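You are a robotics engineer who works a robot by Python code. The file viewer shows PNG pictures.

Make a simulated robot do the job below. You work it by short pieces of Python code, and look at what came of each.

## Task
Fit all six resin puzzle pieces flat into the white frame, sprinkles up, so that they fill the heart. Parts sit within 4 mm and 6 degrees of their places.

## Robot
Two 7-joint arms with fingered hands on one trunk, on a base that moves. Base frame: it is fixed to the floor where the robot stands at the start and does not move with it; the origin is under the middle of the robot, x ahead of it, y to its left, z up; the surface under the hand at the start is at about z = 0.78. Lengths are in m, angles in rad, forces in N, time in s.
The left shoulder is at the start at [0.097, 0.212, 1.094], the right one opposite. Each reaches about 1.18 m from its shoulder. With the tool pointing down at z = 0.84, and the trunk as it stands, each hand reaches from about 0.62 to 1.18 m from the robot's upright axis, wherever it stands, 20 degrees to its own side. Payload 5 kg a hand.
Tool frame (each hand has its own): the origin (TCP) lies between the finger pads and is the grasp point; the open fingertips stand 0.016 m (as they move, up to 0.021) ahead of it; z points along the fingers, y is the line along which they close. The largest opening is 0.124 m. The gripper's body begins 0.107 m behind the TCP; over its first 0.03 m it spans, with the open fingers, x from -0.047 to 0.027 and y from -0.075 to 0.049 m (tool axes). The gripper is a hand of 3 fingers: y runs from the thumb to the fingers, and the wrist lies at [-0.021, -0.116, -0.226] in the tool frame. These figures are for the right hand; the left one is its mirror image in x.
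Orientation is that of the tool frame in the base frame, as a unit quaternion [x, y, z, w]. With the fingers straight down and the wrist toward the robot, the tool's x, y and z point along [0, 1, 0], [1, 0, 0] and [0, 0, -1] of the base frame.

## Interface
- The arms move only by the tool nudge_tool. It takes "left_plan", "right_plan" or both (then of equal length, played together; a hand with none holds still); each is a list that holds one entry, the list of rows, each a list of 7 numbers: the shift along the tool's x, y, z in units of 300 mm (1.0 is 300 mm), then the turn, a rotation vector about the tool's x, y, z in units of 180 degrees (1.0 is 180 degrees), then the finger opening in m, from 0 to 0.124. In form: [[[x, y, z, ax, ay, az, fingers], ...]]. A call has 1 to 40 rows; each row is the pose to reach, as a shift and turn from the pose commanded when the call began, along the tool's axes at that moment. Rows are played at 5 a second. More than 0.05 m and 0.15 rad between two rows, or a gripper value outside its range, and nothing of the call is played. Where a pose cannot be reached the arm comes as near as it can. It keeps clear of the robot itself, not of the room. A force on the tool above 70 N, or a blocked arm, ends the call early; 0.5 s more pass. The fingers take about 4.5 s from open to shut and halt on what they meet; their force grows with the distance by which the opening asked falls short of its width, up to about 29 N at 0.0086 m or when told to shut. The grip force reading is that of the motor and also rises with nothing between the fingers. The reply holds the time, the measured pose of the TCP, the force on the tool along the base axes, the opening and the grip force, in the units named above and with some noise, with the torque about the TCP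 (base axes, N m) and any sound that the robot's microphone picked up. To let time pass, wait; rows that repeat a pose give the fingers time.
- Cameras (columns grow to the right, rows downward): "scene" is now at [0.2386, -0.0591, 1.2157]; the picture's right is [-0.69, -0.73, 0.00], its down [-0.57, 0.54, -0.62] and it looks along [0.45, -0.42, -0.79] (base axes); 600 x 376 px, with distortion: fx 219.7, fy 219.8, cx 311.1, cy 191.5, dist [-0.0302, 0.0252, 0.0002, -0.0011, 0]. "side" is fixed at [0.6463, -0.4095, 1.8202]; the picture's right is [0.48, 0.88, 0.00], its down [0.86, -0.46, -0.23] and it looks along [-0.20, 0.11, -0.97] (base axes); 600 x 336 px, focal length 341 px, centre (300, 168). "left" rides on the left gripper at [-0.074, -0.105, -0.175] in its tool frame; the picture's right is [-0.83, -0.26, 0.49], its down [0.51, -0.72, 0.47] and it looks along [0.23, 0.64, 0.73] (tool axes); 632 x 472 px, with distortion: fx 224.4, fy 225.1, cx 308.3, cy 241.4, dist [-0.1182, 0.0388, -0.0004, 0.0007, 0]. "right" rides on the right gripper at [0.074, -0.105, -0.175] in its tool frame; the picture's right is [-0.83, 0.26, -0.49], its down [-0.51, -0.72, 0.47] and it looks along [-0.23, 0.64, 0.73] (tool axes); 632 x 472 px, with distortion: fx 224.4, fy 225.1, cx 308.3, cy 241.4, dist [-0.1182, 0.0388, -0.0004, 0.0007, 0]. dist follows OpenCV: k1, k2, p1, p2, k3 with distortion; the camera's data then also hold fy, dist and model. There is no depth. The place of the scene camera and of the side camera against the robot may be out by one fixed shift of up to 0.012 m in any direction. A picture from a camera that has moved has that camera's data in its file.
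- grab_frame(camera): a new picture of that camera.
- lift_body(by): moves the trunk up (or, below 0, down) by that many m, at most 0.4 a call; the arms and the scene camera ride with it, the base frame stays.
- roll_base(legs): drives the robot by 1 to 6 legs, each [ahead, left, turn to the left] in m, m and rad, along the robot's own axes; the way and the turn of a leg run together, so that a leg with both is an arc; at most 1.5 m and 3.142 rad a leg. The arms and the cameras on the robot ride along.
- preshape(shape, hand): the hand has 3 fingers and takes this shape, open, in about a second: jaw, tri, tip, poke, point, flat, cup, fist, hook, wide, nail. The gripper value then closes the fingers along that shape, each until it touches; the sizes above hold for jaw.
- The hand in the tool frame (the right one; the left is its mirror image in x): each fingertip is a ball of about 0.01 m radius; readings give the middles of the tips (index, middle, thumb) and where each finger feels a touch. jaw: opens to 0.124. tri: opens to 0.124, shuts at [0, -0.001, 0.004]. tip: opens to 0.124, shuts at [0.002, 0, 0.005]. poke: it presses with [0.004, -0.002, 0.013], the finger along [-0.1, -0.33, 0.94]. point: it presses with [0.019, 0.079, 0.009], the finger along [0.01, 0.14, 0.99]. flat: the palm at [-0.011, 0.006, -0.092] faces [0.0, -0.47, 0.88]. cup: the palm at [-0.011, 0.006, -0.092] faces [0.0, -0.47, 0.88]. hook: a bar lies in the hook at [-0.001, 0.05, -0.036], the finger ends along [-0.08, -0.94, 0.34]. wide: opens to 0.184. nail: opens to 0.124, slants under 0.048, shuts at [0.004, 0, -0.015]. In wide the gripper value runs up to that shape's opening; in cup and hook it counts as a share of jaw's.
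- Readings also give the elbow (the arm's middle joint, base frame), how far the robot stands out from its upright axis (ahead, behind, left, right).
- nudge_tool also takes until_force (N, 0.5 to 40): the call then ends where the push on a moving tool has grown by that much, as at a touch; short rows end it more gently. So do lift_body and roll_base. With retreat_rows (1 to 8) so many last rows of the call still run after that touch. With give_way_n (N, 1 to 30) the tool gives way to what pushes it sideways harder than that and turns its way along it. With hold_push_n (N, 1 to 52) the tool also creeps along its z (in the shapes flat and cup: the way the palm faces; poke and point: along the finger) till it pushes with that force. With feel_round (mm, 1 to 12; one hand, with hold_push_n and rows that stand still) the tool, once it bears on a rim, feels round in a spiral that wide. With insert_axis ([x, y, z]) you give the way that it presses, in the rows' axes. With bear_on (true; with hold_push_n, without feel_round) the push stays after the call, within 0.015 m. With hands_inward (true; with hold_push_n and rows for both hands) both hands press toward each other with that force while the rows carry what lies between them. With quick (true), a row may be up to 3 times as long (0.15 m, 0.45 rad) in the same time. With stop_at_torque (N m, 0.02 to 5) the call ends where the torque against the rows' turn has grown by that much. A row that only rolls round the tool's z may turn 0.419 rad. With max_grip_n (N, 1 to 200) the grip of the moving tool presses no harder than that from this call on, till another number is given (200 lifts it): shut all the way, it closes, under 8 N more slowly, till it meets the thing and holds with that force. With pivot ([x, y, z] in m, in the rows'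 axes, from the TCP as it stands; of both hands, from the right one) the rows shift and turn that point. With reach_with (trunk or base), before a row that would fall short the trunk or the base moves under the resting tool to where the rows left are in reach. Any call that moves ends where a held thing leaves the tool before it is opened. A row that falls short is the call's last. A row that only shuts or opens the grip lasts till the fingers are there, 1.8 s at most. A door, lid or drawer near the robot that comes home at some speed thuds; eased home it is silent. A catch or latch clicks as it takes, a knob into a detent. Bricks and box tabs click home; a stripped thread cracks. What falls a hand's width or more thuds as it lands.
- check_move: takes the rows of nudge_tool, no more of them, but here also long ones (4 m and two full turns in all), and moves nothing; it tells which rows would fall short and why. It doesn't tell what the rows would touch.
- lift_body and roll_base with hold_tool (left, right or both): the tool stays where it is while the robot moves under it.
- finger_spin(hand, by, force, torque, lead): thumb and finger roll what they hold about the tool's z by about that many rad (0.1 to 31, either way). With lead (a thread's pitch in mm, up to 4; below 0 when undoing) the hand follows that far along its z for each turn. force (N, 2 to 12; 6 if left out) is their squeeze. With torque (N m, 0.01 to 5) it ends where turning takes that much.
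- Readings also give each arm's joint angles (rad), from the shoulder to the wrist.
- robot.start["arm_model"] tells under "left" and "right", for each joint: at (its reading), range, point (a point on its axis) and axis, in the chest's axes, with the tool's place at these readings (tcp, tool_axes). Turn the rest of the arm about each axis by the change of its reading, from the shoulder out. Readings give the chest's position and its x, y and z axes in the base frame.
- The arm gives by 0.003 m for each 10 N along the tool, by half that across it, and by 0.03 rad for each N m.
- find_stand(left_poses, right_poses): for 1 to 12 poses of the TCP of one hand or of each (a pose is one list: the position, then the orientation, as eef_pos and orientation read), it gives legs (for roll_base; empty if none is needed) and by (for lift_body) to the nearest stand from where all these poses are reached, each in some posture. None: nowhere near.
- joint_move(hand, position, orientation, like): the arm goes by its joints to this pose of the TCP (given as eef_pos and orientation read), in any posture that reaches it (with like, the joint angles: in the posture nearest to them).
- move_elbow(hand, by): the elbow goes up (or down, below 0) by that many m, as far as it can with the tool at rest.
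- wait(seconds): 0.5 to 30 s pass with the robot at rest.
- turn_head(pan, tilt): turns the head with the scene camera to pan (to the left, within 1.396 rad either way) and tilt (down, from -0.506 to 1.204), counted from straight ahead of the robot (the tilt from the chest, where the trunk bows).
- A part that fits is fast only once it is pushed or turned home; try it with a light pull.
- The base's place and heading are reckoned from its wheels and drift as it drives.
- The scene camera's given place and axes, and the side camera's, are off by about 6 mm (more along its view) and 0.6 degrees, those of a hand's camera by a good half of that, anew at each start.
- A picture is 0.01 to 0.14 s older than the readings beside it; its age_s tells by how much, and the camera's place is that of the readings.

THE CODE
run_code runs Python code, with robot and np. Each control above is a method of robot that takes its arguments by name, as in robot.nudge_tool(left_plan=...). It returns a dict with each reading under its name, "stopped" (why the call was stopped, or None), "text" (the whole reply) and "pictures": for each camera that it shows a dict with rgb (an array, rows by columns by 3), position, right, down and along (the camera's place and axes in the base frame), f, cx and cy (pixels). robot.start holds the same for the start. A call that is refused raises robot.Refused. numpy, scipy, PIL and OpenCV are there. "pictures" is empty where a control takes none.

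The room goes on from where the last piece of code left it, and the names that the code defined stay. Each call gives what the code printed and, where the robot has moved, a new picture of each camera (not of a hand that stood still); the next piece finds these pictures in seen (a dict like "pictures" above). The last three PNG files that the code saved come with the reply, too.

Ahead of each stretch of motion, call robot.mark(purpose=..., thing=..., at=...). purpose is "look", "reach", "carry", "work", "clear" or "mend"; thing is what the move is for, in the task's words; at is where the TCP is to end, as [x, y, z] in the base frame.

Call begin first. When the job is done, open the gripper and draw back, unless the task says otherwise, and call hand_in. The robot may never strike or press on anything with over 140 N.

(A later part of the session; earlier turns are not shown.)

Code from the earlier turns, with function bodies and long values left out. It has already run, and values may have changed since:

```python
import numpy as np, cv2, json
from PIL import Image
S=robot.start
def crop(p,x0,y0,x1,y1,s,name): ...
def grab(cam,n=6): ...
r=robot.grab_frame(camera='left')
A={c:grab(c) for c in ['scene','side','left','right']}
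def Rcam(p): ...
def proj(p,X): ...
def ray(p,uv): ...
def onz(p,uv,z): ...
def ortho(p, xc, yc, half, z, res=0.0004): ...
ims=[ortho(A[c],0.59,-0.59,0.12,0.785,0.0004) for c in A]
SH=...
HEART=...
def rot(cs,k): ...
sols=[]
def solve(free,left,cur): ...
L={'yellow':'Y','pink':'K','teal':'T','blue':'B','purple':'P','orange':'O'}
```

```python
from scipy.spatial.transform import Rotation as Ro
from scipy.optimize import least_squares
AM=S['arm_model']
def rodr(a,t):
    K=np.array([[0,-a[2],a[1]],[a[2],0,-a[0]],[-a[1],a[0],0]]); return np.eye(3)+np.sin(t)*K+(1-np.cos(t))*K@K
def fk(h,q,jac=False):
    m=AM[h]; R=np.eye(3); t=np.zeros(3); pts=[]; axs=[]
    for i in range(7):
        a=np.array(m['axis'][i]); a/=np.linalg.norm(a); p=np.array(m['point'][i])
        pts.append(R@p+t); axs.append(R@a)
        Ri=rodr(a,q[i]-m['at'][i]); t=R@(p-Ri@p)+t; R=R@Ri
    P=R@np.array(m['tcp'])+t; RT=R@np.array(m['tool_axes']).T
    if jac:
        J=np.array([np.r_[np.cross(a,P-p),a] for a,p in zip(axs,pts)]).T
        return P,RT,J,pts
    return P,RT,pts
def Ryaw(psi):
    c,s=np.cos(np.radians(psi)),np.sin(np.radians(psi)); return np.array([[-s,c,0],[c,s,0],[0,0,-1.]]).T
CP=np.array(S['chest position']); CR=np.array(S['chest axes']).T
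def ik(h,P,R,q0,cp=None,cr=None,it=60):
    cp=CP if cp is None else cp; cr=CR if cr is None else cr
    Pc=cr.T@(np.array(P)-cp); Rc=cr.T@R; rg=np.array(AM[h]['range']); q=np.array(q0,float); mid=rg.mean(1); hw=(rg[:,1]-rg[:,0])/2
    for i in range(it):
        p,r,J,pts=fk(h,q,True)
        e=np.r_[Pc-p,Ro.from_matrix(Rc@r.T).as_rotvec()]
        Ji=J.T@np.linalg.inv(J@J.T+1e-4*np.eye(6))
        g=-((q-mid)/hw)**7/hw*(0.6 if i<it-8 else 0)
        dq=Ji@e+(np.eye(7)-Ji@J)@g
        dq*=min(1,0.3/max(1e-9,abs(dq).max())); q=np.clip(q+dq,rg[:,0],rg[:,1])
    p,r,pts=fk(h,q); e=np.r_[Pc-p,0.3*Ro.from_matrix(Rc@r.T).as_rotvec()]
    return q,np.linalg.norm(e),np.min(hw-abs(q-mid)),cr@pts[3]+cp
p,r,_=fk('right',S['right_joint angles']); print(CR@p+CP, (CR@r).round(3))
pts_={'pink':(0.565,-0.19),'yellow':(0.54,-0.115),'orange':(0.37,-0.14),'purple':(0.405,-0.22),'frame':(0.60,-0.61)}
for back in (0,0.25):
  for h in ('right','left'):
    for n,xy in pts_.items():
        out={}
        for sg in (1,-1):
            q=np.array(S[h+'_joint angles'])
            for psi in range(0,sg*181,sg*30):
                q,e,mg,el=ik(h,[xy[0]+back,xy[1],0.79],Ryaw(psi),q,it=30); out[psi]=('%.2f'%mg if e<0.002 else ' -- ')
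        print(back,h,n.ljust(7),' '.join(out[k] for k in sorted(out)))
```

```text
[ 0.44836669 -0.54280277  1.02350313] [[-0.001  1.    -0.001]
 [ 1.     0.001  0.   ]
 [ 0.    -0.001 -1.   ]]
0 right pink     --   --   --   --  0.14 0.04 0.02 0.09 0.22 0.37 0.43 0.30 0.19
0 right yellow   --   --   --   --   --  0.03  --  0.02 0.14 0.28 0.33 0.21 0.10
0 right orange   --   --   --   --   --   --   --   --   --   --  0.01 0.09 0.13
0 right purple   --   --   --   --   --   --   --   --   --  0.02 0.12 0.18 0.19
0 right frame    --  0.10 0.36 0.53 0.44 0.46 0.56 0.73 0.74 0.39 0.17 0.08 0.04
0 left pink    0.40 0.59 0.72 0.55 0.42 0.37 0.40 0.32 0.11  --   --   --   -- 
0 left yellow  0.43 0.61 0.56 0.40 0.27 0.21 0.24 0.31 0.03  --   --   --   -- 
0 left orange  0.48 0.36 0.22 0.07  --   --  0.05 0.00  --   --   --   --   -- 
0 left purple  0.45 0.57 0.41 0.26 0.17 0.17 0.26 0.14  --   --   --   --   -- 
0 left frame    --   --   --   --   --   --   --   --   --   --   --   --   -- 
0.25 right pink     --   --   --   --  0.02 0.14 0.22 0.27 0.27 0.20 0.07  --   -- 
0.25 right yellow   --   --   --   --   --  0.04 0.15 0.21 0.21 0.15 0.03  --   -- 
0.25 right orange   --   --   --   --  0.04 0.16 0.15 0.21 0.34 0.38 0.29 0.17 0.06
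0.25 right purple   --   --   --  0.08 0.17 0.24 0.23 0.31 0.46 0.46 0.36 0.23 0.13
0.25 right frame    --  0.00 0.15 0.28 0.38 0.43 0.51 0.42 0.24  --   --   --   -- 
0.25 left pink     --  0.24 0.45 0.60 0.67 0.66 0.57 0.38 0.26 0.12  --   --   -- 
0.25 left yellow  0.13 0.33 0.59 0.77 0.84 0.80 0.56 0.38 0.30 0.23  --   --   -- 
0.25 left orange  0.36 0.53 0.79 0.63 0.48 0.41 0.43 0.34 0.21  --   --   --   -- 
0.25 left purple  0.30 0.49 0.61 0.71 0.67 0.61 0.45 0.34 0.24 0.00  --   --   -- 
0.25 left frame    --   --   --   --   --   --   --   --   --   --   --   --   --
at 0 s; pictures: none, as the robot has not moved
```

```python
from scipy.ndimage import gaussian_filter
def maxrects(cells):
    cs=set(cells); out=[]
    xs=[c for c,r in cs]; ys=[r for c,r in cs]
    for a in range(min(xs),max(xs)+1):
        for b in range(a,max(xs)+1):
            for c in range(min(ys),max(ys)+1):
                for d in range(c,max(ys)+1):
                    if all((i,j) in cs for i in range(a,b+1) for j in range(c,d+1)): out.append((a,b,c,d))
    return [r for r in out if not any(o!=r and o[0]<=r[0] and o[1]>=r[1] and o[2]<=r[2] and o[3]>=r[3] for o in out)]
CEN={n:np.mean(SH[n],0) for n in SH}; CEN['frame']=np.array([3,2.5])
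RECT={n:maxrects(SH[n]) for n in SH}; RECT['frame']=maxrects(HEART)
def uvaxes(th):  # object axes in base xy: u (columns), v (rows); th=0: u=-y, v=+x
    c,s=np.cos(th),np.sin(th); return np.array([s,-c]),np.array([c,s])
def sdf(n,U,V,pitch,g):
    d=None
    for a,b,c,e in RECT[n]:
        x=np.maximum(abs(U-((a+b)/2-CEN[n][0])*pitch)-(b-a+1)/2*pitch, abs(V-((c+e)/2-CEN[n][1])*pitch)-(e-c+1)/2*pitch)
        d=x if d is None else np.minimum(d,x)
    return d+g
def o2w(pose,U,V,z):
    u,v=uvaxes(pose[2]); U=np.asarray(U,float);V=np.asarray(V,float)
    return np.stack([pose[0]+U*u[0]+V*v[0],pose[1]+U*u[1]+V*v[1],np.zeros_like(U)+z],-1)
def outline(n,pitch=0.02,g=0.0):
    cs=set(HEART if n=='frame' else SH[n]); E={}
    for c,r in cs:
        if (c,r-1) not in cs: E[(c,r)]=(c+1,r)
        if (c+1,r) not in cs: E[(c+1,r)]=(c+1,r+1)
        if (c,r+1) not in cs: E[(c+1,r+1)]=(c,r+1)
        if (c-1,r) not in cs: E[(c,r+1)]=(c,r)
    p=min(E); L_=[p]
    while E[L_[-1]]!=p: L_.append(E[L_[-1]])
    L_=np.array(L_,float); out=[]
    for i in range(len(L_)):
        d0=L_[i]-L_[i-1]; d1=L_[(i+1)%len(L_)]-L_[i]
        if abs(d0@d1)<0.5: out.append((L_[i]-0.5-CEN[n])*pitch+g*(np.array([-d0[1],d0[0]])+np.array([-d1[1],d1[0]])))
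    return np.array(out)
class ROI:
    def __init__(s,p,pts,pad=5,ss=2):
        uv=proj(p,pts); H,W=p['rgb'].shape[:2]
        s.x0=int(max(0,uv[:,0].min()-pad)); s.x1=int(min(W,uv[:,0].max()+pad+1)); s.y0=int(max(0,uv[:,1].min()-pad)); s.y1=int(min(H,uv[:,1].max()+pad+1))
        s.ss=ss; j,i=np.meshgrid(s.x0-0.5+(np.arange((s.x1-s.x0)*ss)+.5)/ss, s.y0-0.5+(np.arange((s.y1-s.y0)*ss)+.5)/ss)
        s.d=ray(p,np.stack([j,i],-1)); s.o=np.array(p['position']); s.img=p.get('rgbf',p['rgb'])[s.y0:s.y1,s.x0:s.x1].astype(float)
        s.k=s.d[...,:2]/s.d[...,2:3]
    def UV(s,pose,z):
        X=s.o[:2]+s.k*(z-s.o[2])-np.array(pose[:2]); u,v=uvaxes(pose[2]); return X@u,X@v
    def cov(s,d):
        gy,gx=np.gradient(d); g=np.maximum(np.hypot(gx,gy),0.6*np.median(np.hypot(gx,gy)))
        return np.clip(0.5-d/g/1.2,0,1)
    def down(s,m,sig):
        m=cv2.GaussianBlur(m,(0,0),sig*s.ss); return cv2.resize(m,(s.x1-s.x0,s.y1-s.y0),interpolation=cv2.INTER_AREA)
def piece_layers(R,n,pose,z1,t,pitch,g):
    ds=[sdf(n,*R.UV(pose,z),pitch,g) for z in np.linspace(z1,z1-t,9)]
    top=R.cov(ds[0]); dm=np.min(ds,0); al=R.cov(dm); return top,np.maximum(al-top,0),dm
def chroma(R,top,dm):
    tp=R.down(top,0.3)>0.9; dd=R.down(dm,0.3); bg=(dd>0.003)&(dd<0.008)
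    f=np.median(R.img[tp],0); b=np.median(R.img[bg],0); b=b/np.linalg.norm(b); w=f-(f@b)*b; w/=w@f
    return R.img@w, dd<0.007
def fit_piece(p,n,pose,z1,t=0.011,pitch=0.02,g=0.0005,free=(0,1,2),sig=0.9,mask=None):
    x=np.array([*pose,t,pitch,g,sig]); sc=np.array([1e-3,1e-3,0.03,1e-3,3e-4,3e-4,0.3]); free=list(free)
    for it in range(2):
        ol=outline(n,pitch,-0.006); R=ROI(p,np.vstack([o2w(x,ol[:,0],ol[:,1],z) for z in (z1,z1-t)]),2)
        top,sd,dm=piece_layers(R,n,x,z1,*x[3:6]); Y,M=chroma(R,top,dm)
        if mask is not None: M&=mask[R.y0:R.y1,R.x0:R.x1]
        fr=free if it else [0,1,2]
        def res(dx,ret=False):
            y=x.copy(); y[fr]+=(dx-10)*sc[fr]; top,sd,dm=piece_layers(R,n,y,z1,*y[3:6])
            B=np.stack([R.down(top,y[6])[M],R.down(sd,y[6])[M],np.ones(M.sum())],1)
            co=np.linalg.lstsq(np.vstack([B,[0.8*2,-2,0]]),np.r_[Y[M],0],rcond=None)[0]
            return co if ret else B@co-Y[M]
        r=least_squares(res,np.full(len(fr),10.),diff_step=0.005,loss='soft_l1',f_scale=0.1,max_nfev=25)
        co=res(r.x,True); x[fr]+=(r.x-10)*sc[fr]
    return x,np.std(r.fun),co
def blob(p,n,z=0.79):
    o=ortho(p,0.48,-0.17,0.17,z,0.001); h=cv2.cvtColor(o,cv2.COLOR_RGB2HSV).astype(int)
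    hc={'yellow':25,'pink':169,'teal':86,'blue':107,'purple':137,'orange':14}[n]
    m=(abs(h[...,0]-hc)<6)&(h[...,1]>(150 if n in('yellow','orange') else 90))
    k,lab,st,ce=cv2.connectedComponentsWithStats(m.astype(np.uint8))
    if k<2: return None
    i=1+np.argmax(st[1:,4]); return np.array([0.65-(ce[i][1]+.5)*0.001,0-(ce[i][0]+.5)*0.001])
TH0={'yellow':9,'pink':11,'teal':13,'blue':14,'purple':17,'orange':39}
vis={'scene':list(SH),'side':list(SH),'left':['yellow','pink','teal','blue'],'right':['yellow','pink','blue','purple']}
F0={}
import time; t0=time.time()
for c in vis:
    for n in vis[c]:
        b=blob(A[c],n); x,e,co=fit_piece(A[c],n,[*b,np.radians(TH0[n])],0.793,free=(0,1,2,3,4,5,6) if c in('scene','right') else (0,1,2,4,5,6))
        F0[c,n]=x; print(c,n,x[:2].round(4),np.degrees(x[2]).round(1),'t,pitch,g',(x[3:6]*1000).round(2),'sig',x[6].round(2),'e',e.round(3),co.round(2))
print(time.time()-t0)
```

```text
scene yellow [ 0.5372 -0.1163] 11.4 t,pitch,g [11.14 19.53  0.19] sig 1.18 e 0.052 [ 1.09  0.93 -0.03]
scene pink [ 0.562 -0.195] 10.7 t,pitch,g [11.28 19.73  0.14] sig 1.17 e 0.046 [ 1.09  0.78 -0.07]
scene teal [ 0.4619 -0.1297] 14.0 t,pitch,g [14.44 19.81  0.44] sig 1.1 e 0.033 [ 1.06  0.32 -0.02]
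scene blue [ 0.4826 -0.2108] 14.6 t,pitch,g [12.37 19.53  0.16] sig 1.17 e 0.045 [ 1.06  0.56 -0.03]
scene purple [ 0.4051 -0.2265] 16.9 t,pitch,g [12.39 20.32  1.49] sig 1.22 e 0.039 [ 1.03  0.8  -0.01]
scene orange [ 0.3715 -0.1413] 36.8 t,pitch,g [15.94 19.13 -0.18] sig 1.1 e 0.119 [ 1.04  0.71 -0.04]
side yellow [ 0.5368 -0.1078] 11.8 t,pitch,g [11.   19.71  0.48] sig 1.16 e 0.056 [ 1.15  0.95 -0.07]
side pink [ 0.5622 -0.187 ] 11.7 t,pitch,g [11.   19.98  0.65] sig 1.06 e 0.057 [ 1.1   0.89 -0.06]
side teal [ 0.46   -0.1215] 14.0 t,pitch,g [11.   20.12  1.27] sig 1.07 e 0.064 [ 1.09  0.87 -0.01]
side blue [ 0.4805 -0.2034] 14.2 t,pitch,g [11.   20.06  1.26] sig 1.13 e 0.068 [ 1.07  0.83 -0.03]
side purple [ 0.402  -0.2195] 16.7 t,pitch,g [11.   19.65  0.57] sig 1.25 e 0.064 [ 1.09  0.88 -0.05]
side orange [ 0.3687 -0.1346] 36.9 t,pitch,g [11.   19.91  0.29] sig 1.02 e 0.119 [ 1.08  0.88 -0.05]
left yellow [ 0.5413 -0.111 ] 11.2 t,pitch,g [11.   20.15  0.59] sig 1.41 e 0.059 [ 1.03  0.81 -0.  ]
left pink [ 0.5672 -0.1918] 11.4 t,pitch,g [11.   20.29  0.41] sig 1.33 e 0.044 [ 1.03  0.77 -0.02]
left teal [ 0.4641 -0.1255] 14.3 t,pitch,g [11.   20.41  0.78] sig 1.32 e 0.057 [ 1.    0.64 -0.01]
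left blue [ 0.4852 -0.2084] 14.5 t,pitch,g [11.   20.44  0.59] sig 1.32 e 0.045 [ 1.01  0.72 -0.01]
right yellow [ 0.5545 -0.1035] 11.4 t,pitch,g [13.47 20.48  0.97] sig 1.23 e 0.081 [ 1.02  0.64 -0.01]
right pink [ 0.5803 -0.1843] 11.3 t,pitch,g [12.62 20.23  0.45] sig 1.27 e 0.044 [ 1.04  0.64 -0.03]
right blue [ 0.498  -0.2017] 14.3 t,pitch,g [13.14 20.33  0.6 ] sig 1.37 e 0.041 [ 1.    0.38 -0.01]
right purple [ 0.4179 -0.2184] 17.4 t,pitch,g [12.63 20.15  0.33] sig 1.28 e 0.049 [ 1.    0.31 -0.01]
6.745006799697876
at 0 s; pictures: none, as the robot has not moved
```

```python
def rrect(U,V,a,b,r=0.007):
    x=abs(U)-a+r; y=abs(V)-b+r; return np.hypot(np.maximum(x,0),np.maximum(y,0))+np.minimum(np.maximum(x,y),0)-r
def frame_layers(R,y,z1):
    dep,pitch,g,sig,mar,T=y[3:9]
    U,V=R.UV(y,z1); a,b=3.5*pitch+mar,3*pitch+mar
    hs=[sdf('frame',*R.UV(y,z),pitch,-g) for z in np.linspace(z1,z1-dep,6)]
    os_=[rrect(*R.UV(y,z),a,b) for z in np.linspace(z1,z1-T,6)]
    hole=R.cov(hs[0]); floor=R.cov(np.max(hs,0)); ot=R.cov(os_[0]); oa=R.cov(np.min(os_,0))
    top=ot-hole; ao=np.exp(np.minimum(np.max(hs,0),0)/0.012)
    return [top,hole-floor,floor,oa-ot,1-oa,top*U*10,top*V*10,floor*ao],hs[0],np.min(os_,0)
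def fit_frame(p,pose,z1,dep=0.005,pitch=0.02,g=0.0005,sig=0.8,mar=0.016,T=0.009,free=(0,1,2),mask=None,inner=False,show=None):
    x=np.array([*pose,dep,pitch,g,sig,mar,T]); sc=np.array([1e-3,1e-3,0.02,1e-3,2e-4,3e-4,0.3,1e-3,1e-3]); free=list(free)
    for it in range(2):
        e=np.linspace(-1,1,9); bu=np.r_[e,e,e*0-1,e*0+1]*0.092; bv=np.r_[e*0-1,e*0+1,e,e]*0.082
        R=ROI(p,np.vstack([o2w(x,bu,bv,z) for z in (z1,z1-T)]),2)
        Ls,h,o=frame_layers(R,x,z1); M=R.down(o,0.3)<0.004
        if inner: M&=abs(R.down(h,0.3))<0.009
        if mask is not None: M&=mask[R.y0:R.y1,R.x0:R.x1]
        Y=(R.img@[0.3,0.59,0.11])/160.
        fr=free if it else [0,1,2]
        def res(dx,ret=False):
            y=x.copy(); y[fr]+=(dx-10)*sc[fr]; Ls,_,_=frame_layers(R,y,z1)
            B=np.stack([R.down(l,y[6])[M] for l in Ls],1); co=np.linalg.solve(B.T@B+1e-3*np.eye(len(Ls)),B.T@Y[M])
            return co if ret else B@co-Y[M]
        r=least_squares(res,np.full(len(fr),10.),diff_step=0.005,loss='soft_l1',f_scale=0.07,max_nfev=25)
        co=res(r.x,True); x[fr]+=(r.x-10)*sc[fr]
    if show:
        E=np.zeros(M.shape); E[M]=r.fun; im=np.hstack([R.img*(0.4+0.6*M[...,None]),np.repeat((128+400*E)[...,None],3,2)]).clip(0,255).astype(np.uint8)
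        s=1400/im.shape[1]; Image.fromarray(cv2.resize(im,None,fx=s,fy=s,interpolation=cv2.INTER_CUBIC)).save(show)
    return x,np.std(r.fun),co
mr=np.ones((472,632),np.uint8); cv2.fillPoly(mr,[np.array([[348,244],[334,264],[325,290],[317,302],[314,312],[300,326],[380,330],[380,244]])],0); mr=mr>0
for c,init,m,sh in (('side',(0.599,-0.612),None,'a.png'),('scene',(0.598,-0.618),None,'b.png'),('right',(0.617,-0.612),mr,'c.png')):
    x,e,co=fit_frame(A[c],[*init,np.radians(-8)],0.79,free=range(9) if c!='side' else (0,1,2,4,5,6,7),mask=m,show=sh)
    F0[c,'frame']=x; print(c,x[:2].round(4),np.degrees(x[2]).round(2),'dep,pitch,g',(x[3:6]*1000).round(2),'sig',x[6].round(2),'mar,T',(x[7:]*1000).round(2),e.round(3),co.round(2))
```

```text
Traceback (most recent call last):
  File "code7", line 34, in <module>
    x,e,co=fit_frame(A[c],[*init,np.radians(-8)],0.79,free=range(9) if c!='side' else (0,1,2,4,5,6,7),mask=m,show=sh)
           ~~~~~~~~~^^^^^^^^^^^^^^^^^^^^^^^^^^^^^^^^^^^^^^^^^^^^^^^^^^^^^^^^^^^^^^^^^^^^^^^^^^^^^^^^^^^^^^^^^^^^^^^^^
  File "code7", line 26, in fit_frame
    r=least_squares(res,np.full(len(fr),10.),diff_step=0.005,loss='soft_l1',f_scale=0.07,max_nfev=25)
  File "code7", line 24, in res
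    B=np.stack([R.down(l,y[6])[M] for l in Ls],1); co=np.linalg.solve(B.T@B+1e-3*np.eye(len(Ls)),B.T@Y[M])
                ~~~~~~^^^^^^^^
  File "code6", line 52, in down
    m=cv2.GaussianBlur(m,(0,0),sig*s.ss); return cv2.resize(m,(s.x1-s.x0,s.y1-s.y0),interpolation=cv2.INTER_AREA)
cv2.error: OpenCV(4.12.0) /io/opencv/modules/imgproc/src/smooth.dispatch.cpp:293: error: (-215:Assertion failed) ksize.width > 0 && ksize.width % 2 == 1 && ksize.height > 0 && ksize.height % 2 == 1 in function 'createGaussianKernels'
at 0 s; pictures: none, as the robot has not moved
```

```python
def _down(s,m,sig):
    m=cv2.GaussianBlur(m,(0,0),max(0.1,sig)*s.ss); return cv2.resize(m,(s.x1-s.x0,s.y1-s.y0),interpolation=cv2.INTER_AREA)
ROI.down=_down
for c,init,m,sh in (('side',(0.599,-0.612),None,'a.png'),('scene',(0.598,-0.618),None,'b.png'),('right',(0.617,-0.612),mr,'c.png')):
    x,e,co=fit_frame(A[c],[*init,np.radians(-8)],0.79,free=range(9) if c!='side' else (0,1,2,4,5,7),sig=0.2 if c=='side' else 0.7,mask=m,show=sh)
    F0[c,'frame']=x; print(c,x[:2].round(4),np.degrees(x[2]).round(2),'dep,pitch,g',(x[3:6]*1000).round(2),'sig',x[6].round(2),'mar,T',(x[7:]*1000).round(2),e.round(3),co.round(2))
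```

```text
side [ 0.5925 -0.6091] -8.61 dep,pitch,g [ 5.   20.15 -0.24] sig 0.2 mar,T [16.51  9.  ] 0.083 [ 1.54  1.22  0.73  0.41  0.74  0.06  0.02 -0.38]
scene [ 0.5906 -0.6113] -8.9 dep,pitch,g [ 6.91 20.04 -0.5 ] sig 0.29 mar,T [16.25 69.52] 0.05 [ 1.54  0.8   0.64  0.82  1.13  0.07  0.03 -0.15]
right [ 0.6106 -0.6108] -8.51 dep,pitch,g [ 7.45 20.39 -0.5 ] sig 0.68 mar,T [16.59 -5.87] 0.035 [ 1.35  0.63  0.55  1.03  0.72  0.06  0.02 -0.16]
at 0 s; pictures: a.png, b.png, c.png
```

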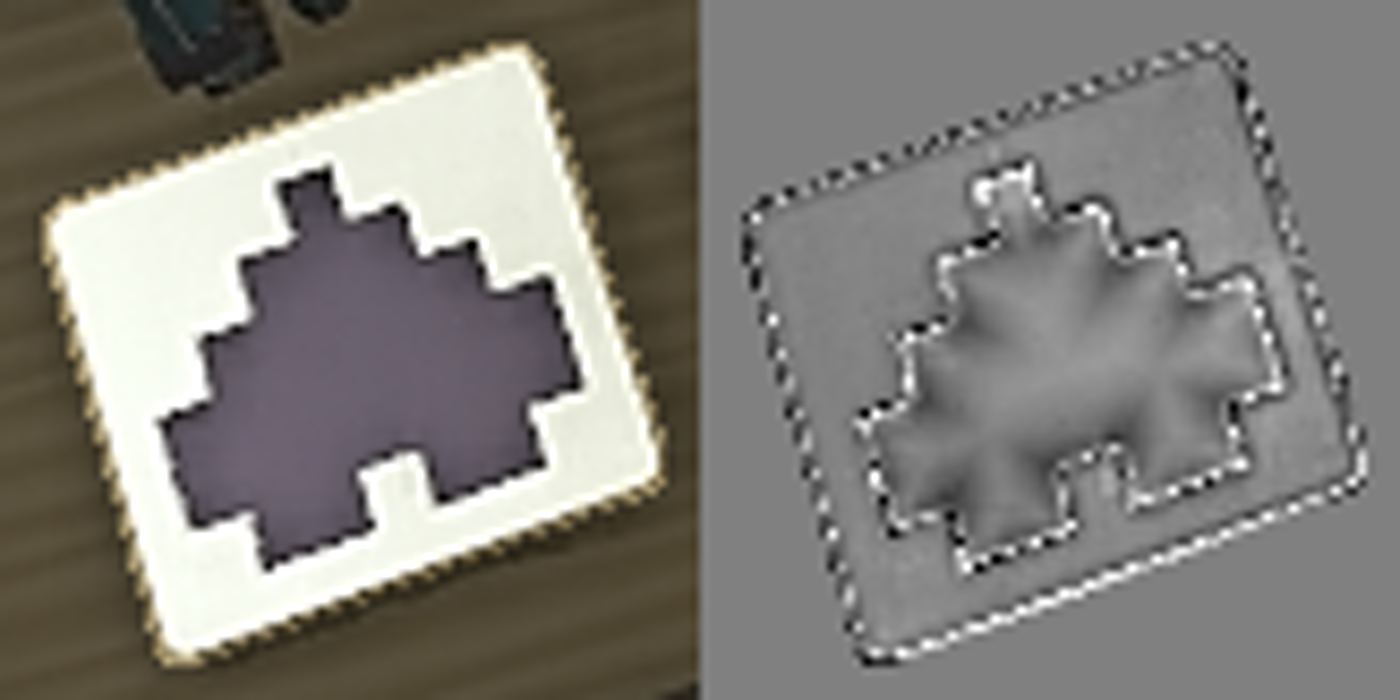

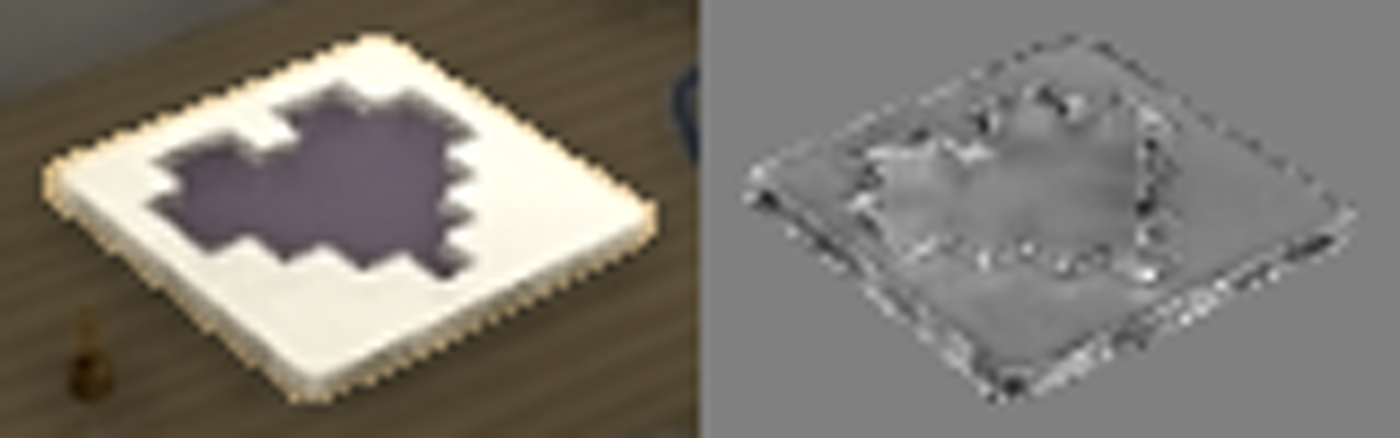

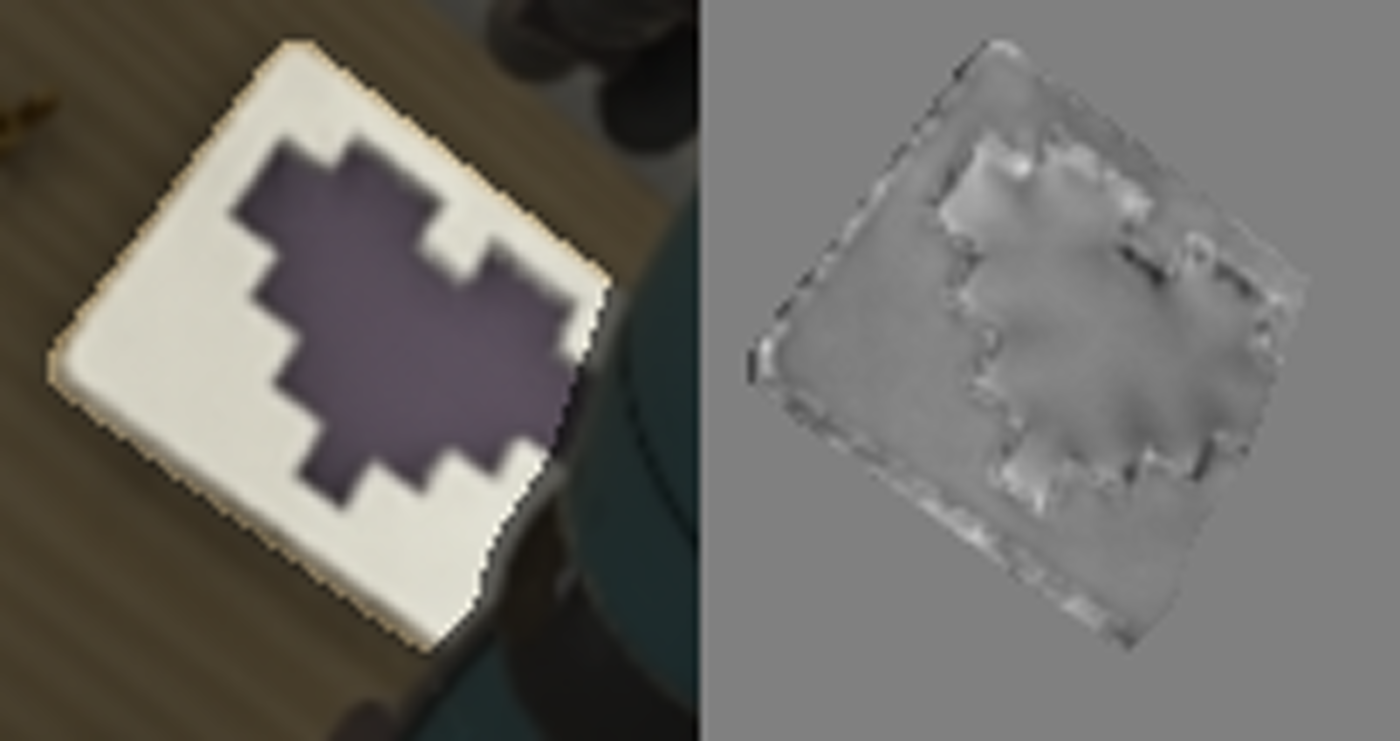

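```python
CAL={c:np.zeros(6) for c in ('scene','side','left','right')}
def corr(p,e):
    q=dict(p); R=Rcam(p); q['position']=np.array(p['position'])+e[:3]@R; R2=Ro.from_rotvec(e[3:]).as_matrix().T@R
    q['right'],q['down'],q['along']=R2; return q
def keyUV(n): 
    a=0.05 if n=='frame' else 0.018
    return np.array([-a,a,a,-a]),np.array([-a,-a,a,a])
OBS=[]  # (cam, raw picture, object key, uv, sigma px, stand)
for (c,n),x in F0.items():
    if n=='frame':
        x,e,co=fit_frame(A[c],x[:3],0.79,dep=0.0065,g=-0.0003,free=(0,1,2,4,5),sig={'side':0.2,'scene':0.4,'right':0.7}[c],mask=mr if c=='right' else None,T=0.011); z=0.79; s=x[4]/0.02
    else:
        x,e,co=fit_piece(A[c],n,x[:3],0.793,t=0.0125,free=(0,1,2,5),sig=1.2); z=0.793; s=1
    U,V=keyUV(n); OBS.append((c,A[c],n,proj(A[c],o2w(x,U*s,V*s,z)),0.15 if n=='frame' else 0.4,0))
names=list(SH)+['frame']
def ba0():
    def un(v): return {c:v[6*i:6*i+6] for i,c in enumerate(CAL)},{n:v[24+3*i:27+3*i] for i,n in enumerate(names)},v[45],v[46]
    def res(v):
        E,O,zp,zf=un(v); r=[]
        for c,p,n,uv,sg,_ in OBS: r.append(((proj(corr(p,E[c]),o2w(O[n],*keyUV(n),zf if n=='frame' else zp))-uv)/sg).ravel())
        for c in E: r.append(E[c]/(np.array([.006,.006,.008,.008,.008,.008]) if c in('scene','side') else np.array([.002,.002,.003,.0045,.0045,.0045])))
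        return np.concatenate(r)
    v=np.r_[np.zeros(24),np.concatenate([F0['side',n][:3] for n in names]),0.795,0.79]
    r=least_squares(res,v,x_scale=1e-3); sd=np.sqrt(np.diag(np.linalg.inv(r.jac.T@r.jac))); print('rms',np.std(r.fun),'sd',sd[24:27],sd[42:]); return un(r.x)
E0,O0,zp,zf=ba0()
for c in E0: print(c,(E0[c][:3]*1000).round(1),np.degrees(E0[c][3:]).round(2))
for n in O0: print(n,O0[n][:2].round(4),np.degrees(O0[n][2]).round(1))
print(zp,zf)
need=[('blue',104),('blue',14),('orange',37),('yellow',101),('yellow',11),('purple',107),('teal',14),('pink',101),('frame',81),('frame',-9),('frame',-99)]
qs={}
for n,psi in need:
    q=np.array(S['right_joint angles'])
    for a in np.linspace(0,psi,5): q,e,mg,el=ik('right',[O0[n][0]+0.15,O0[n][1]-0.1,0.79],Ryaw(a),q,it=20)
    qs[n,psi]=q
res_=[]
for dx in (0,-0.1,-0.2):
  for dy in (-0.1,0,0.1,0.2):
    for dt in (-15,0,15,30):
        row=[]; Rb=rodr([0,0,1],np.radians(dt))
        for n,psi in need:
            q,e,mg,el=ik('right',[*O0[n][:2],0.80],Ryaw(psi),qs[n,psi],cp=Rb@CP+[dx,dy,0],cr=Rb@CR,it=22); row.append(mg if e<0.002 else -1)
        res_.append((min(row),dx,dy,dt,np.round(row,2)))
for r_ in sorted(res_,key=lambda r:-r[0])[:14]: print(r_)
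print(robot.find_stand(right_poses=[[*O0[n][:2].tolist(),0.80,*Ro.from_matrix(Ryaw(psi)).as_quat().tolist()] for n,psi in need])['text'])
```

```text
rms 0.5583186078309865 sd [0.00198783 0.00182154 0.0072306 ] [0.00208997 0.00176689 0.00333816 0.00197234 0.00215837]
scene [-5.3 -6.  -6.5] [-0.12 -0.23 -0.21]
side [-1.2  6.1  4.7] [0.02 0.21 0.  ]
left [-1.7 -1.2  0.7] [ 0.07 -0.18 -0.01]
right [-0.8  2.9 -0.9] [-0.32 -0.42 -0.05]
yellow [ 0.5433 -0.1103] 11.3
pink [ 0.5687 -0.1895] 11.4
teal [ 0.4672 -0.1246] 14.1
blue [ 0.4882 -0.206 ] 14.6
purple [ 0.4102 -0.222 ] 17.4
orange [ 0.3764 -0.1367] 37.1
frame [ 0.5979 -0.6064] -8.5
0.7993376742821477 0.7965305792833117
(np.float64(0.12278401259974059), -0.2, 0, 0, array([0.35, 0.33, 0.12, 0.17, 0.21, 0.46, 0.28, 0.23, 0.28, 0.56, 0.31]))
(np.float64(0.06849118988410385), -0.2, 0.1, 15, array([0.61, 0.29, 0.07, 0.56, 0.35, 0.56, 0.18, 0.52, 0.16, 0.93, 0.6 ]))
(np.float64(0.05186311025308665), -0.1, 0.1, -15, array([0.27, 0.27, 0.05, 0.09, 0.16, 0.38, 0.18, 0.14, 0.2 , 0.43, 0.22]))
(np.float64(0.027101451821126332), -0.2, -0.1, 0, array([0.22, 0.24, 0.15, 0.03, 0.04, 0.31, 0.11, 0.11, 0.36, 0.49, 0.24]))
(np.float64(0.011760976862645656), -0.2, -0.1, 15, array([0.57, 0.2 , 0.01, 0.37, 0.34, 0.42, 0.18, 0.46, 0.5 , 0.72, 0.52]))
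(np.float64(0.007995560749229025), -0.2, 0, 15, array([0.6 , 0.22, 0.01, 0.52, 0.33, 0.47, 0.15, 0.53, 0.42, 0.89, 0.55]))
(-1, 0, -0.1, -15, array([ 0.1 ,  0.01, -1.  , -1.  , -1.  ,  0.17, -1.  ,  0.01,  0.46,
        0.43,  0.21]))
(-1, 0, -0.1, 0, array([ 0.22, -1.  , -1.  ,  0.19,  0.06,  0.05, -1.  ,  0.32,  0.63,
        0.33,  0.41]))
(-1, 0, -0.1, 15, array([ 0.1 , -1.  , -1.  ,  0.22, -1.  , -1.  , -1.  ,  0.28,  0.59,
        0.29, -1.  ]))
(-1, 0, -0.1, 30, array([ 0.02, -1.  , -1.  ,  0.12, -1.  , -1.  , -1.  ,  0.19,  0.45,
        0.3 ,  0.05]))
(-1, 0, 0, -15, array([ 0.27, -1.  , -1.  ,  0.07,  0.04,  0.21, -1.  ,  0.16,  0.43,
        0.56,  0.3 ]))
(-1, 0, 0, 0, array([ 0.25, -1.  , -1.  ,  0.34, -1.  ,  0.09, -1.  ,  0.43,  0.59,
        0.51,  0.5 ]))
(-1, 0, 0, 15, array([ 0.15, -1.  , -1.  ,  0.22, -1.  ,  0.  , -1.  ,  0.32,  0.47,
        0.48,  0.07]))
(-1, 0, 0, 30, array([ 0.1 , -1.  , -1.  ,  0.14, -1.  , -1.  , -1.  ,  0.25,  0.36,
        0.52,  0.11]))
legs: [[0.0, -0.075, 0.0]]
by: 0.2
at 0 s; pictures: scene, side
```

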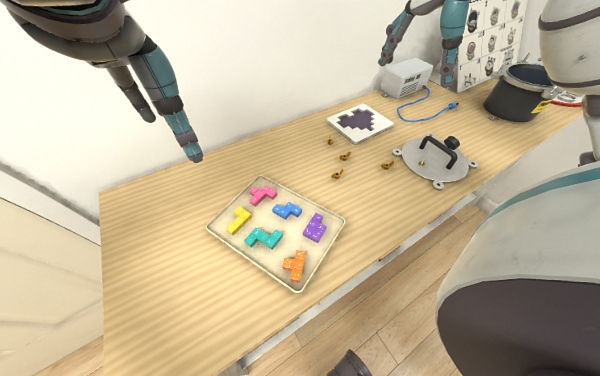

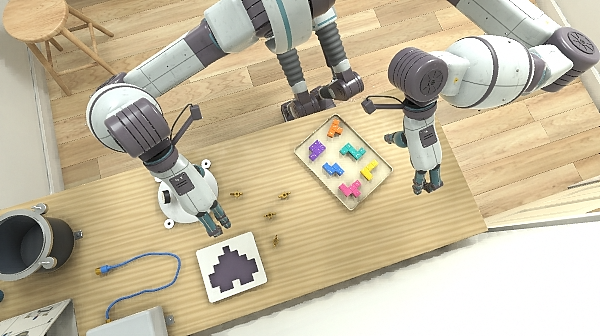

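```python
def chest(pitch): return rodr([0,1,0],np.radians(pitch))
res_=[]
for dz,pt in ((0.12,20),(0.2,10),(0.27,0)):
  for dx,dy,dt in ((0,0,0),(-0.07,0,0),(-0.15,0,0),(-0.07,0,15),(-0.15,0,15),(-0.15,0.05,10),(-0.15,0,25)):
        row=[]; Rb=rodr([0,0,1],np.radians(dt))
        for n,psi in need:
            q,e,mg,el=ik('right',[*O0[n][:2],0.81],Ryaw(psi),qs[n,psi],cp=Rb@CP+[dx,dy,dz],cr=Rb@chest(pt),it=30); row.append(mg if e<0.002 else -1)
        print(dz,dx,dy,dt,np.round(row,2))
for n,psi in need:
    print(n,psi,robot.find_stand(right_poses=[[*O0[n][:2].tolist(),z,*Ro.from_matrix(Ryaw(psi)).as_quat().tolist()] for z in (0.80,0.87)])['text'].replace('\n',' '))
# wall: table's far edge and wall foot in side picture
print(onz(A['side'],[[487,230],[200,331]],0.785))
crop(A['side'],150,200,600,336,3,'a.png')
crop(A['side'],0,0,420,240,3,'b.png')
```

```text
0.12 0 0 0 [ 0.32 -1.   -1.    0.23  0.07  0.17 -1.    0.27  0.37  0.57  0.48]
0.12 -0.07 0 0 [ 0.29  0.11 -1.    0.17  0.16  0.32  0.06  0.19  0.23  0.71  0.42]
0.12 -0.15 0 0 [0.2  0.28 0.09 0.09 0.13 0.29 0.19 0.11 0.04 0.56 0.3 ]
0.12 -0.07 0 15 [ 0.38  0.01 -1.    0.39  0.11  0.23 -1.    0.44  0.66  0.67  0.59]
0.12 -0.15 0 15 [ 0.46  0.18 -1.    0.28  0.28  0.41  0.12  0.31  0.2   0.84  0.65]
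0.12 -0.15 0.05 10 [0.39 0.23 0.04 0.24 0.32 0.48 0.16 0.26 0.09 0.96 0.54]
0.12 -0.15 0 25 [ 0.53  0.13 -1.    0.49  0.22  0.37  0.06  0.58  0.55  0.84  0.31]
0.2 0 0 0 [ 0.06  0.02 -1.   -1.   -1.    0.13 -1.   -1.    0.07  0.66  0.21]
0.2 -0.07 0 0 [ 0.01  0.05 -1.   -1.   -1.    0.08 -1.   -1.   -1.    0.8   0.13]
0.2 -0.15 0 0 [-1.    0.05  0.01 -1.   -1.    0.01 -1.   -1.   -1.    0.17  0.02]
0.2 -0.07 0 15 [ 0.24  0.13 -1.    0.07  0.08  0.33  0.06  0.11  0.18  0.76  0.45]
0.2 -0.15 0 15 [ 0.12  0.25  0.11 -1.    0.1   0.26  0.11  0.01 -1.    0.9   0.25]
0.2 -0.15 0.05 10 [ 0.08  0.24  0.15 -1.    0.09  0.2   0.12 -1.   -1.    1.03  0.16]
0.2 -0.15 0 25 [0.5  0.24 0.07 0.14 0.24 0.46 0.17 0.2  0.64 0.84 0.62]
0.27 0 0 0 [-1.   -1.   -1.   -1.   -1.   -1.   -1.   -1.   -1.    0.77 -1.  ]
0.27 -0.07 0 0 [-1.  -1.  -1.  -1.  -1.  -1.  -1.  -1.  -1.   0.9 -1. ]
0.27 -0.15 0 0 [-1.   -1.   -1.   -1.   -1.   -1.   -1.   -1.   -1.    1.09 -1.  ]
0.27 -0.07 0 15 [-1.    0.26  0.12 -1.   -1.    0.45 -1.   -1.   -1.    0.76  0.49]
0.27 -0.15 0 15 [-1.   -1.    0.24 -1.   -1.   -1.   -1.   -1.   -1.    0.86 -1.  ]
0.27 -0.15 0.05 10 [-1.   -1.    0.28 -1.   -1.   -1.   -1.   -1.   -1.    0.99 -1.  ]
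0.27 -0.15 0 25 [ 0.72  0.36  0.2  -1.   -1.    0.57 -1.   -1.    0.63  0.79  0.68]
blue 104 legs: [] by: 0.0
blue 14 legs: [[-0.075, 0.0, 0.0]] by: 0.0
orange 37 legs: [[-0.15, -0.075, 0.0]] by: 0.0
yellow 101 legs: [] by: 0.0
yellow 11 legs: [] by: 0.1
purple 107 legs: [] by: 0.0
teal 14 legs: [] by: 0.2
pink 101 legs: [] by: 0.0
frame 81 legs: [] by: 0.0
frame -9 legs: [] by: 0.0
frame -99 legs: [] by: 0.0
[[ 0.86413977  0.10861496  0.785     ]
 [ 0.70953845 -0.7624109   0.785     ]]
at 0 s; pictures: scene, side, a.png, b.png
```

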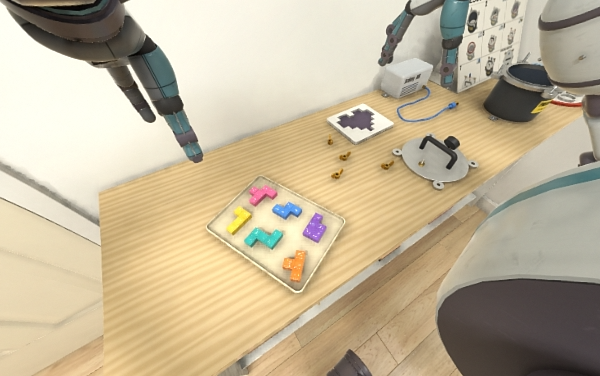

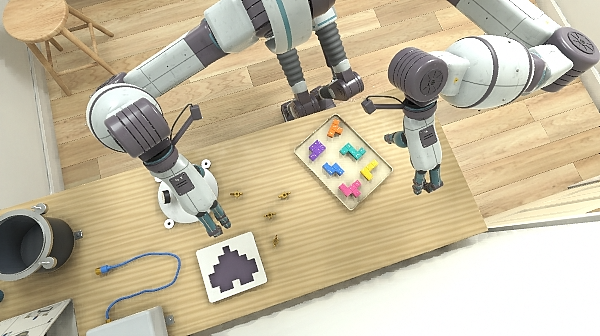

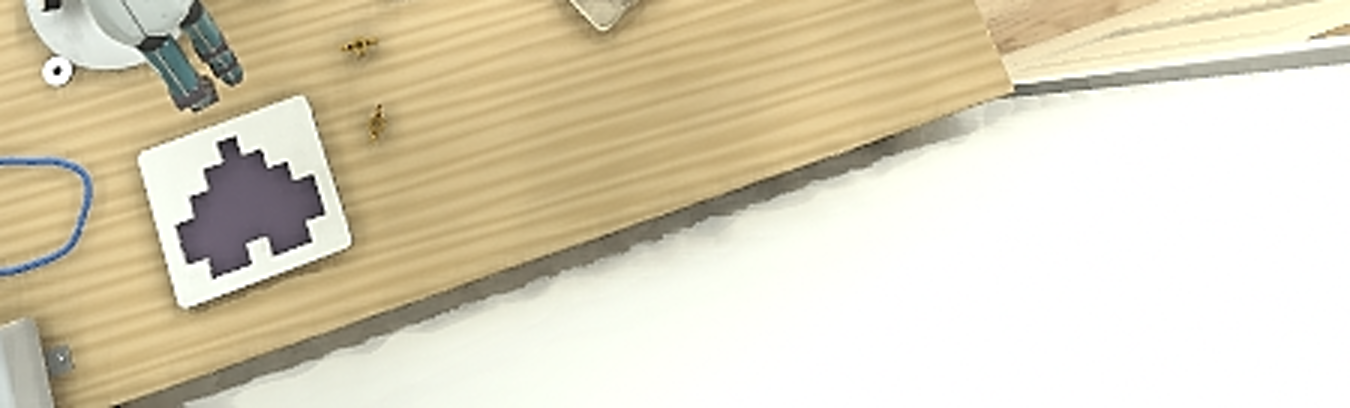

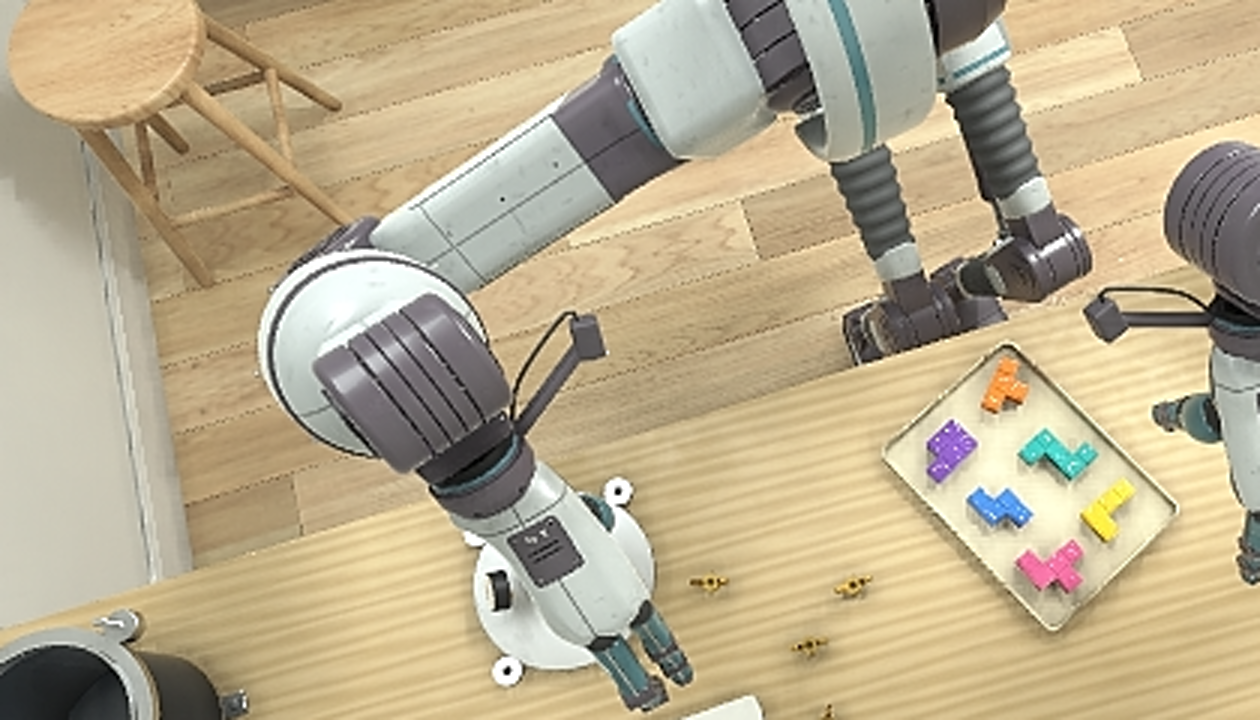

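```python
SOL=sols[0]
def target(n,fp):
    k,cells=SOL[n]; c=(np.mean(cells,0)-CEN['frame'])*0.02; p=o2w(fp,c[0],c[1],0); return np.array([p[0],p[1],fp[2]+k*np.pi/2])
need=[('blue',104.6,81.5),('orange',-53,-8.5),('yellow',101.3,81.5),('purple',107.4,-8.5),('teal',14,-8.5),('pink',101.4,-98.5)]
PS=[]
for n,a,b in need: PS+= [(O0[n][:2],a),(target(n,O0['frame'])[:2],b)]
qs=[]
for xy,psi in PS:
    q=np.array(S['right_joint angles'])
    for a in np.linspace(0,psi,5): q,e,mg,el=ik('right',[xy[0]+0.2,xy[1],0.80],Ryaw(a),q,it=20)
    qs.append(q)
res_=[]
for dx in (-0.18,-0.23,-0.28):
  for dy in (-0.05,0.03,0.1):
    for dt in (-10,0,10,20):
        row=[]; Rb=rodr([0,0,1],np.radians(dt)); els=[]
        for (xy,psi),q0 in zip(PS,qs):
            q,e,mg,el=ik('right',[*xy,0.81],Ryaw(psi),q0,cp=Rb@CP+[dx,dy,0],cr=Rb@CR,it=22); row.append(mg if e<0.002 else -1); els.append(el[2])
        res_.append((round(min(row),2),dx,dy,dt,np.round(row,2).tolist(),round(min(els),2)))
for r_ in sorted(res_,key=lambda r:-r[0])[:12]: print(r_)
for q,ps in zip(qs,PS): print(ps[1],q.round(2))
```

```text
(-1, -0.18, -0.05, -10, [0.09, -1.0, -1.0, 0.34, -1.0, 0.25, 0.2, 0.33, 0.03, 0.32, -1.0, 0.16], np.float64(1.04))
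(-1, -0.18, -0.05, 0, [0.32, -1.0, -1.0, 0.57, 0.13, 0.37, 0.43, 0.55, 0.22, 0.54, 0.2, 0.35], np.float64(1.02))
(-1, -0.18, -0.05, 10, [0.56, -1.0, 0.08, 0.87, 0.36, 0.45, 0.42, 0.75, 0.15, 0.82, 0.45, 0.47], np.float64(1.0))
(-1, -0.18, -0.05, 20, [0.53, -1.0, -1.0, 0.81, 0.55, 0.54, 0.35, 0.71, 0.07, 0.79, 0.58, 0.12], np.float64(0.94))
(-1, -0.18, 0.03, -10, [0.19, -1.0, -1.0, 0.37, 0.01, 0.16, 0.31, 0.37, 0.17, 0.36, 0.06, 0.21], np.float64(1.06))
(-1, -0.18, 0.03, 0, [0.43, -1.0, 0.1, 0.62, 0.24, 0.29, 0.54, 0.61, 0.22, 0.6, 0.3, 0.41], np.float64(1.07))
(-1, -0.18, 0.03, 10, [0.59, -1.0, 0.01, 1.01, 0.48, 0.39, 0.47, 0.88, 0.14, 0.97, 0.49, 0.49], np.float64(1.02))
(-1, -0.18, 0.03, 20, [0.59, -1.0, -1.0, 0.85, 0.59, 0.44, 0.41, 0.81, 0.07, 0.84, 0.62, 0.16], np.float64(0.94))
(-1, -0.18, 0.1, -10, [0.26, -1.0, 0.1, 0.39, 0.09, -1.0, 0.39, 0.39, 0.29, 0.38, 0.12, 0.24], np.float64(1.06))
(-1, -0.18, 0.1, 0, [0.5, -1.0, 0.06, 0.64, 0.33, -1.0, 0.56, 0.64, 0.23, 0.62, 0.37, 0.45], np.float64(1.06))
(-1, -0.18, 0.1, 10, [0.59, -1.0, -1.0, 0.98, 0.51, 0.18, 0.54, 1.03, 0.16, 0.97, 0.51, 0.52], np.float64(1.06))
(-1, -0.18, 0.1, 20, [0.66, -1.0, -1.0, 0.88, 0.62, 0.26, 0.49, 0.84, 0.1, 0.87, 0.62, 0.22], np.float64(0.94))
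104.6 [-0.72  2.21  1.11  1.73  2.32 -1.04 -1.35]
81.5 [-1.03  2.41  1.42  0.15  2.35 -1.75 -1.98]
-53 [-0.67  2.51  1.1   2.34  1.19 -1.76  2.62]
-8.5 [-0.35  2.01  0.54  1.43  1.62 -0.54  0.45]
101.3 [-0.83  2.39  1.25  1.6   2.27 -1.01 -1.19]
81.5 [-0.88  2.14  1.19  0.76  2.48 -1.49 -1.79]
107.4 [-0.6   2.1   0.99  1.93  2.3  -1.   -1.35]
-8.5 [-0.32  2.03  0.55  1.57  1.42 -0.57  0.71]
14 [-0.61  2.27  1.    2.23  0.87 -0.97  1.39]
-8.5 [-0.35  2.04  0.56  1.48  1.53 -0.55  0.58]
101.4 [-0.81  2.34  1.22  1.5   2.33 -1.1  -1.35]
-98.5 [-0.44  2.22  0.63  1.5   1.38 -1.46  2.23]
at 0 s; pictures: none, as the robot has not moved
```

```python
qs[1]=qs[5].copy()
res_=[]
for dx in (-0.16,-0.2,-0.24,-0.28):
  for dy in (-0.08,-0.14,-0.2,-0.27):
    for dt in (0,10,20,30):
        row=[]; Rb=rodr([0,0,1],np.radians(dt)); els=[]
        for (xy,psi),q0 in zip(PS,qs):
            q,e,mg,el=ik('right',[*xy,0.81],Ryaw(psi),q0,cp=Rb@CP+[dx,dy,0],cr=Rb@CR,it=22); row.append(mg if e<0.002 else -1); els.append(el[2])
        res_.append((round(float(min(row)),2),dx,dy,dt,np.round(row,2).tolist(),round(float(min(els)),2)))
for r_ in sorted(res_,key=lambda r:-r[0])[:14]: print(r_)
print('stool feet',onz(A['side'],[[113,35],[69,94],[62,50],[125,80]],0).round(2),'wall',onz(A['side'],[[63,188],[45,70]],0).round(2))
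```

```text
(0.22, -0.28, -0.08, 20, [0.56, 0.22, 0.24, 1.05, 0.43, 0.39, 0.6, 0.93, 0.32, 0.99, 0.44, 0.46], 1.07)
(0.21, -0.28, -0.2, 30, [0.62, 0.54, 0.21, 0.77, 0.48, 0.64, 0.51, 0.74, 0.31, 0.77, 0.5, 0.24], 0.94)
(0.15, -0.24, -0.08, 20, [0.61, 0.38, 0.15, 0.92, 0.48, 0.48, 0.49, 0.82, 0.22, 0.9, 0.49, 0.39], 0.99)
(0.15, -0.28, -0.14, 20, [0.53, 0.37, 0.15, 0.96, 0.35, 0.44, 0.59, 0.85, 0.35, 0.91, 0.42, 0.46], 1.1)
(0.13, -0.24, -0.14, 20, [0.57, 0.43, 0.13, 0.84, 0.4, 0.53, 0.48, 0.73, 0.26, 0.81, 0.46, 0.41], 0.99)
(0.13, -0.28, -0.08, 30, [0.68, 0.29, 0.15, 0.83, 0.55, 0.49, 0.54, 0.79, 0.25, 0.82, 0.57, 0.13], 0.94)
(0.12, -0.28, -0.14, 30, [0.66, 0.45, 0.21, 0.79, 0.51, 0.56, 0.52, 0.77, 0.27, 0.79, 0.54, 0.12], 0.94)
(0.1, -0.2, -0.14, 20, [0.57, 0.53, 0.1, 0.73, 0.44, 0.62, 0.37, 0.63, 0.16, 0.7, 0.51, 0.35], 0.95)
(0.09, -0.28, -0.27, 30, [0.57, 0.58, 0.09, 0.75, 0.38, 0.68, 0.53, 0.67, 0.38, 0.73, 0.46, 0.37], 0.96)
(0.08, -0.24, -0.08, 10, [0.44, 0.28, 0.08, 0.72, 0.25, 0.4, 0.55, 0.69, 0.31, 0.68, 0.32, 0.44], 1.1)
(0.07, -0.24, -0.27, 30, [0.62, 0.69, 0.07, 0.64, 0.42, 0.72, 0.42, 0.57, 0.29, 0.62, 0.51, 0.31], 0.94)
(0.06, -0.2, -0.08, 10, [0.49, 0.39, 0.06, 0.84, 0.29, 0.44, 0.46, 0.76, 0.21, 0.8, 0.38, 0.48], 1.11)
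(0.06, -0.2, -0.08, 20, [0.58, 0.47, 0.06, 0.82, 0.52, 0.59, 0.39, 0.71, 0.13, 0.79, 0.54, 0.22], 0.95)
(0.06, -0.24, -0.08, 30, [0.63, 0.44, 0.06, 0.77, 0.6, 0.46, 0.44, 0.74, 0.15, 0.76, 0.62, 0.08], 0.92)
stool feet [[-1.   -0.8   0.  ]
 [-0.76 -1.17  0.  ]
 [-1.05 -1.11  0.  ]
 [-0.69 -0.85  0.  ]] wall [[-0.25 -1.38  0.  ]
 [-0.97 -1.24  0.  ]]
at 0 s; pictures: none, as the robot has not moved
```

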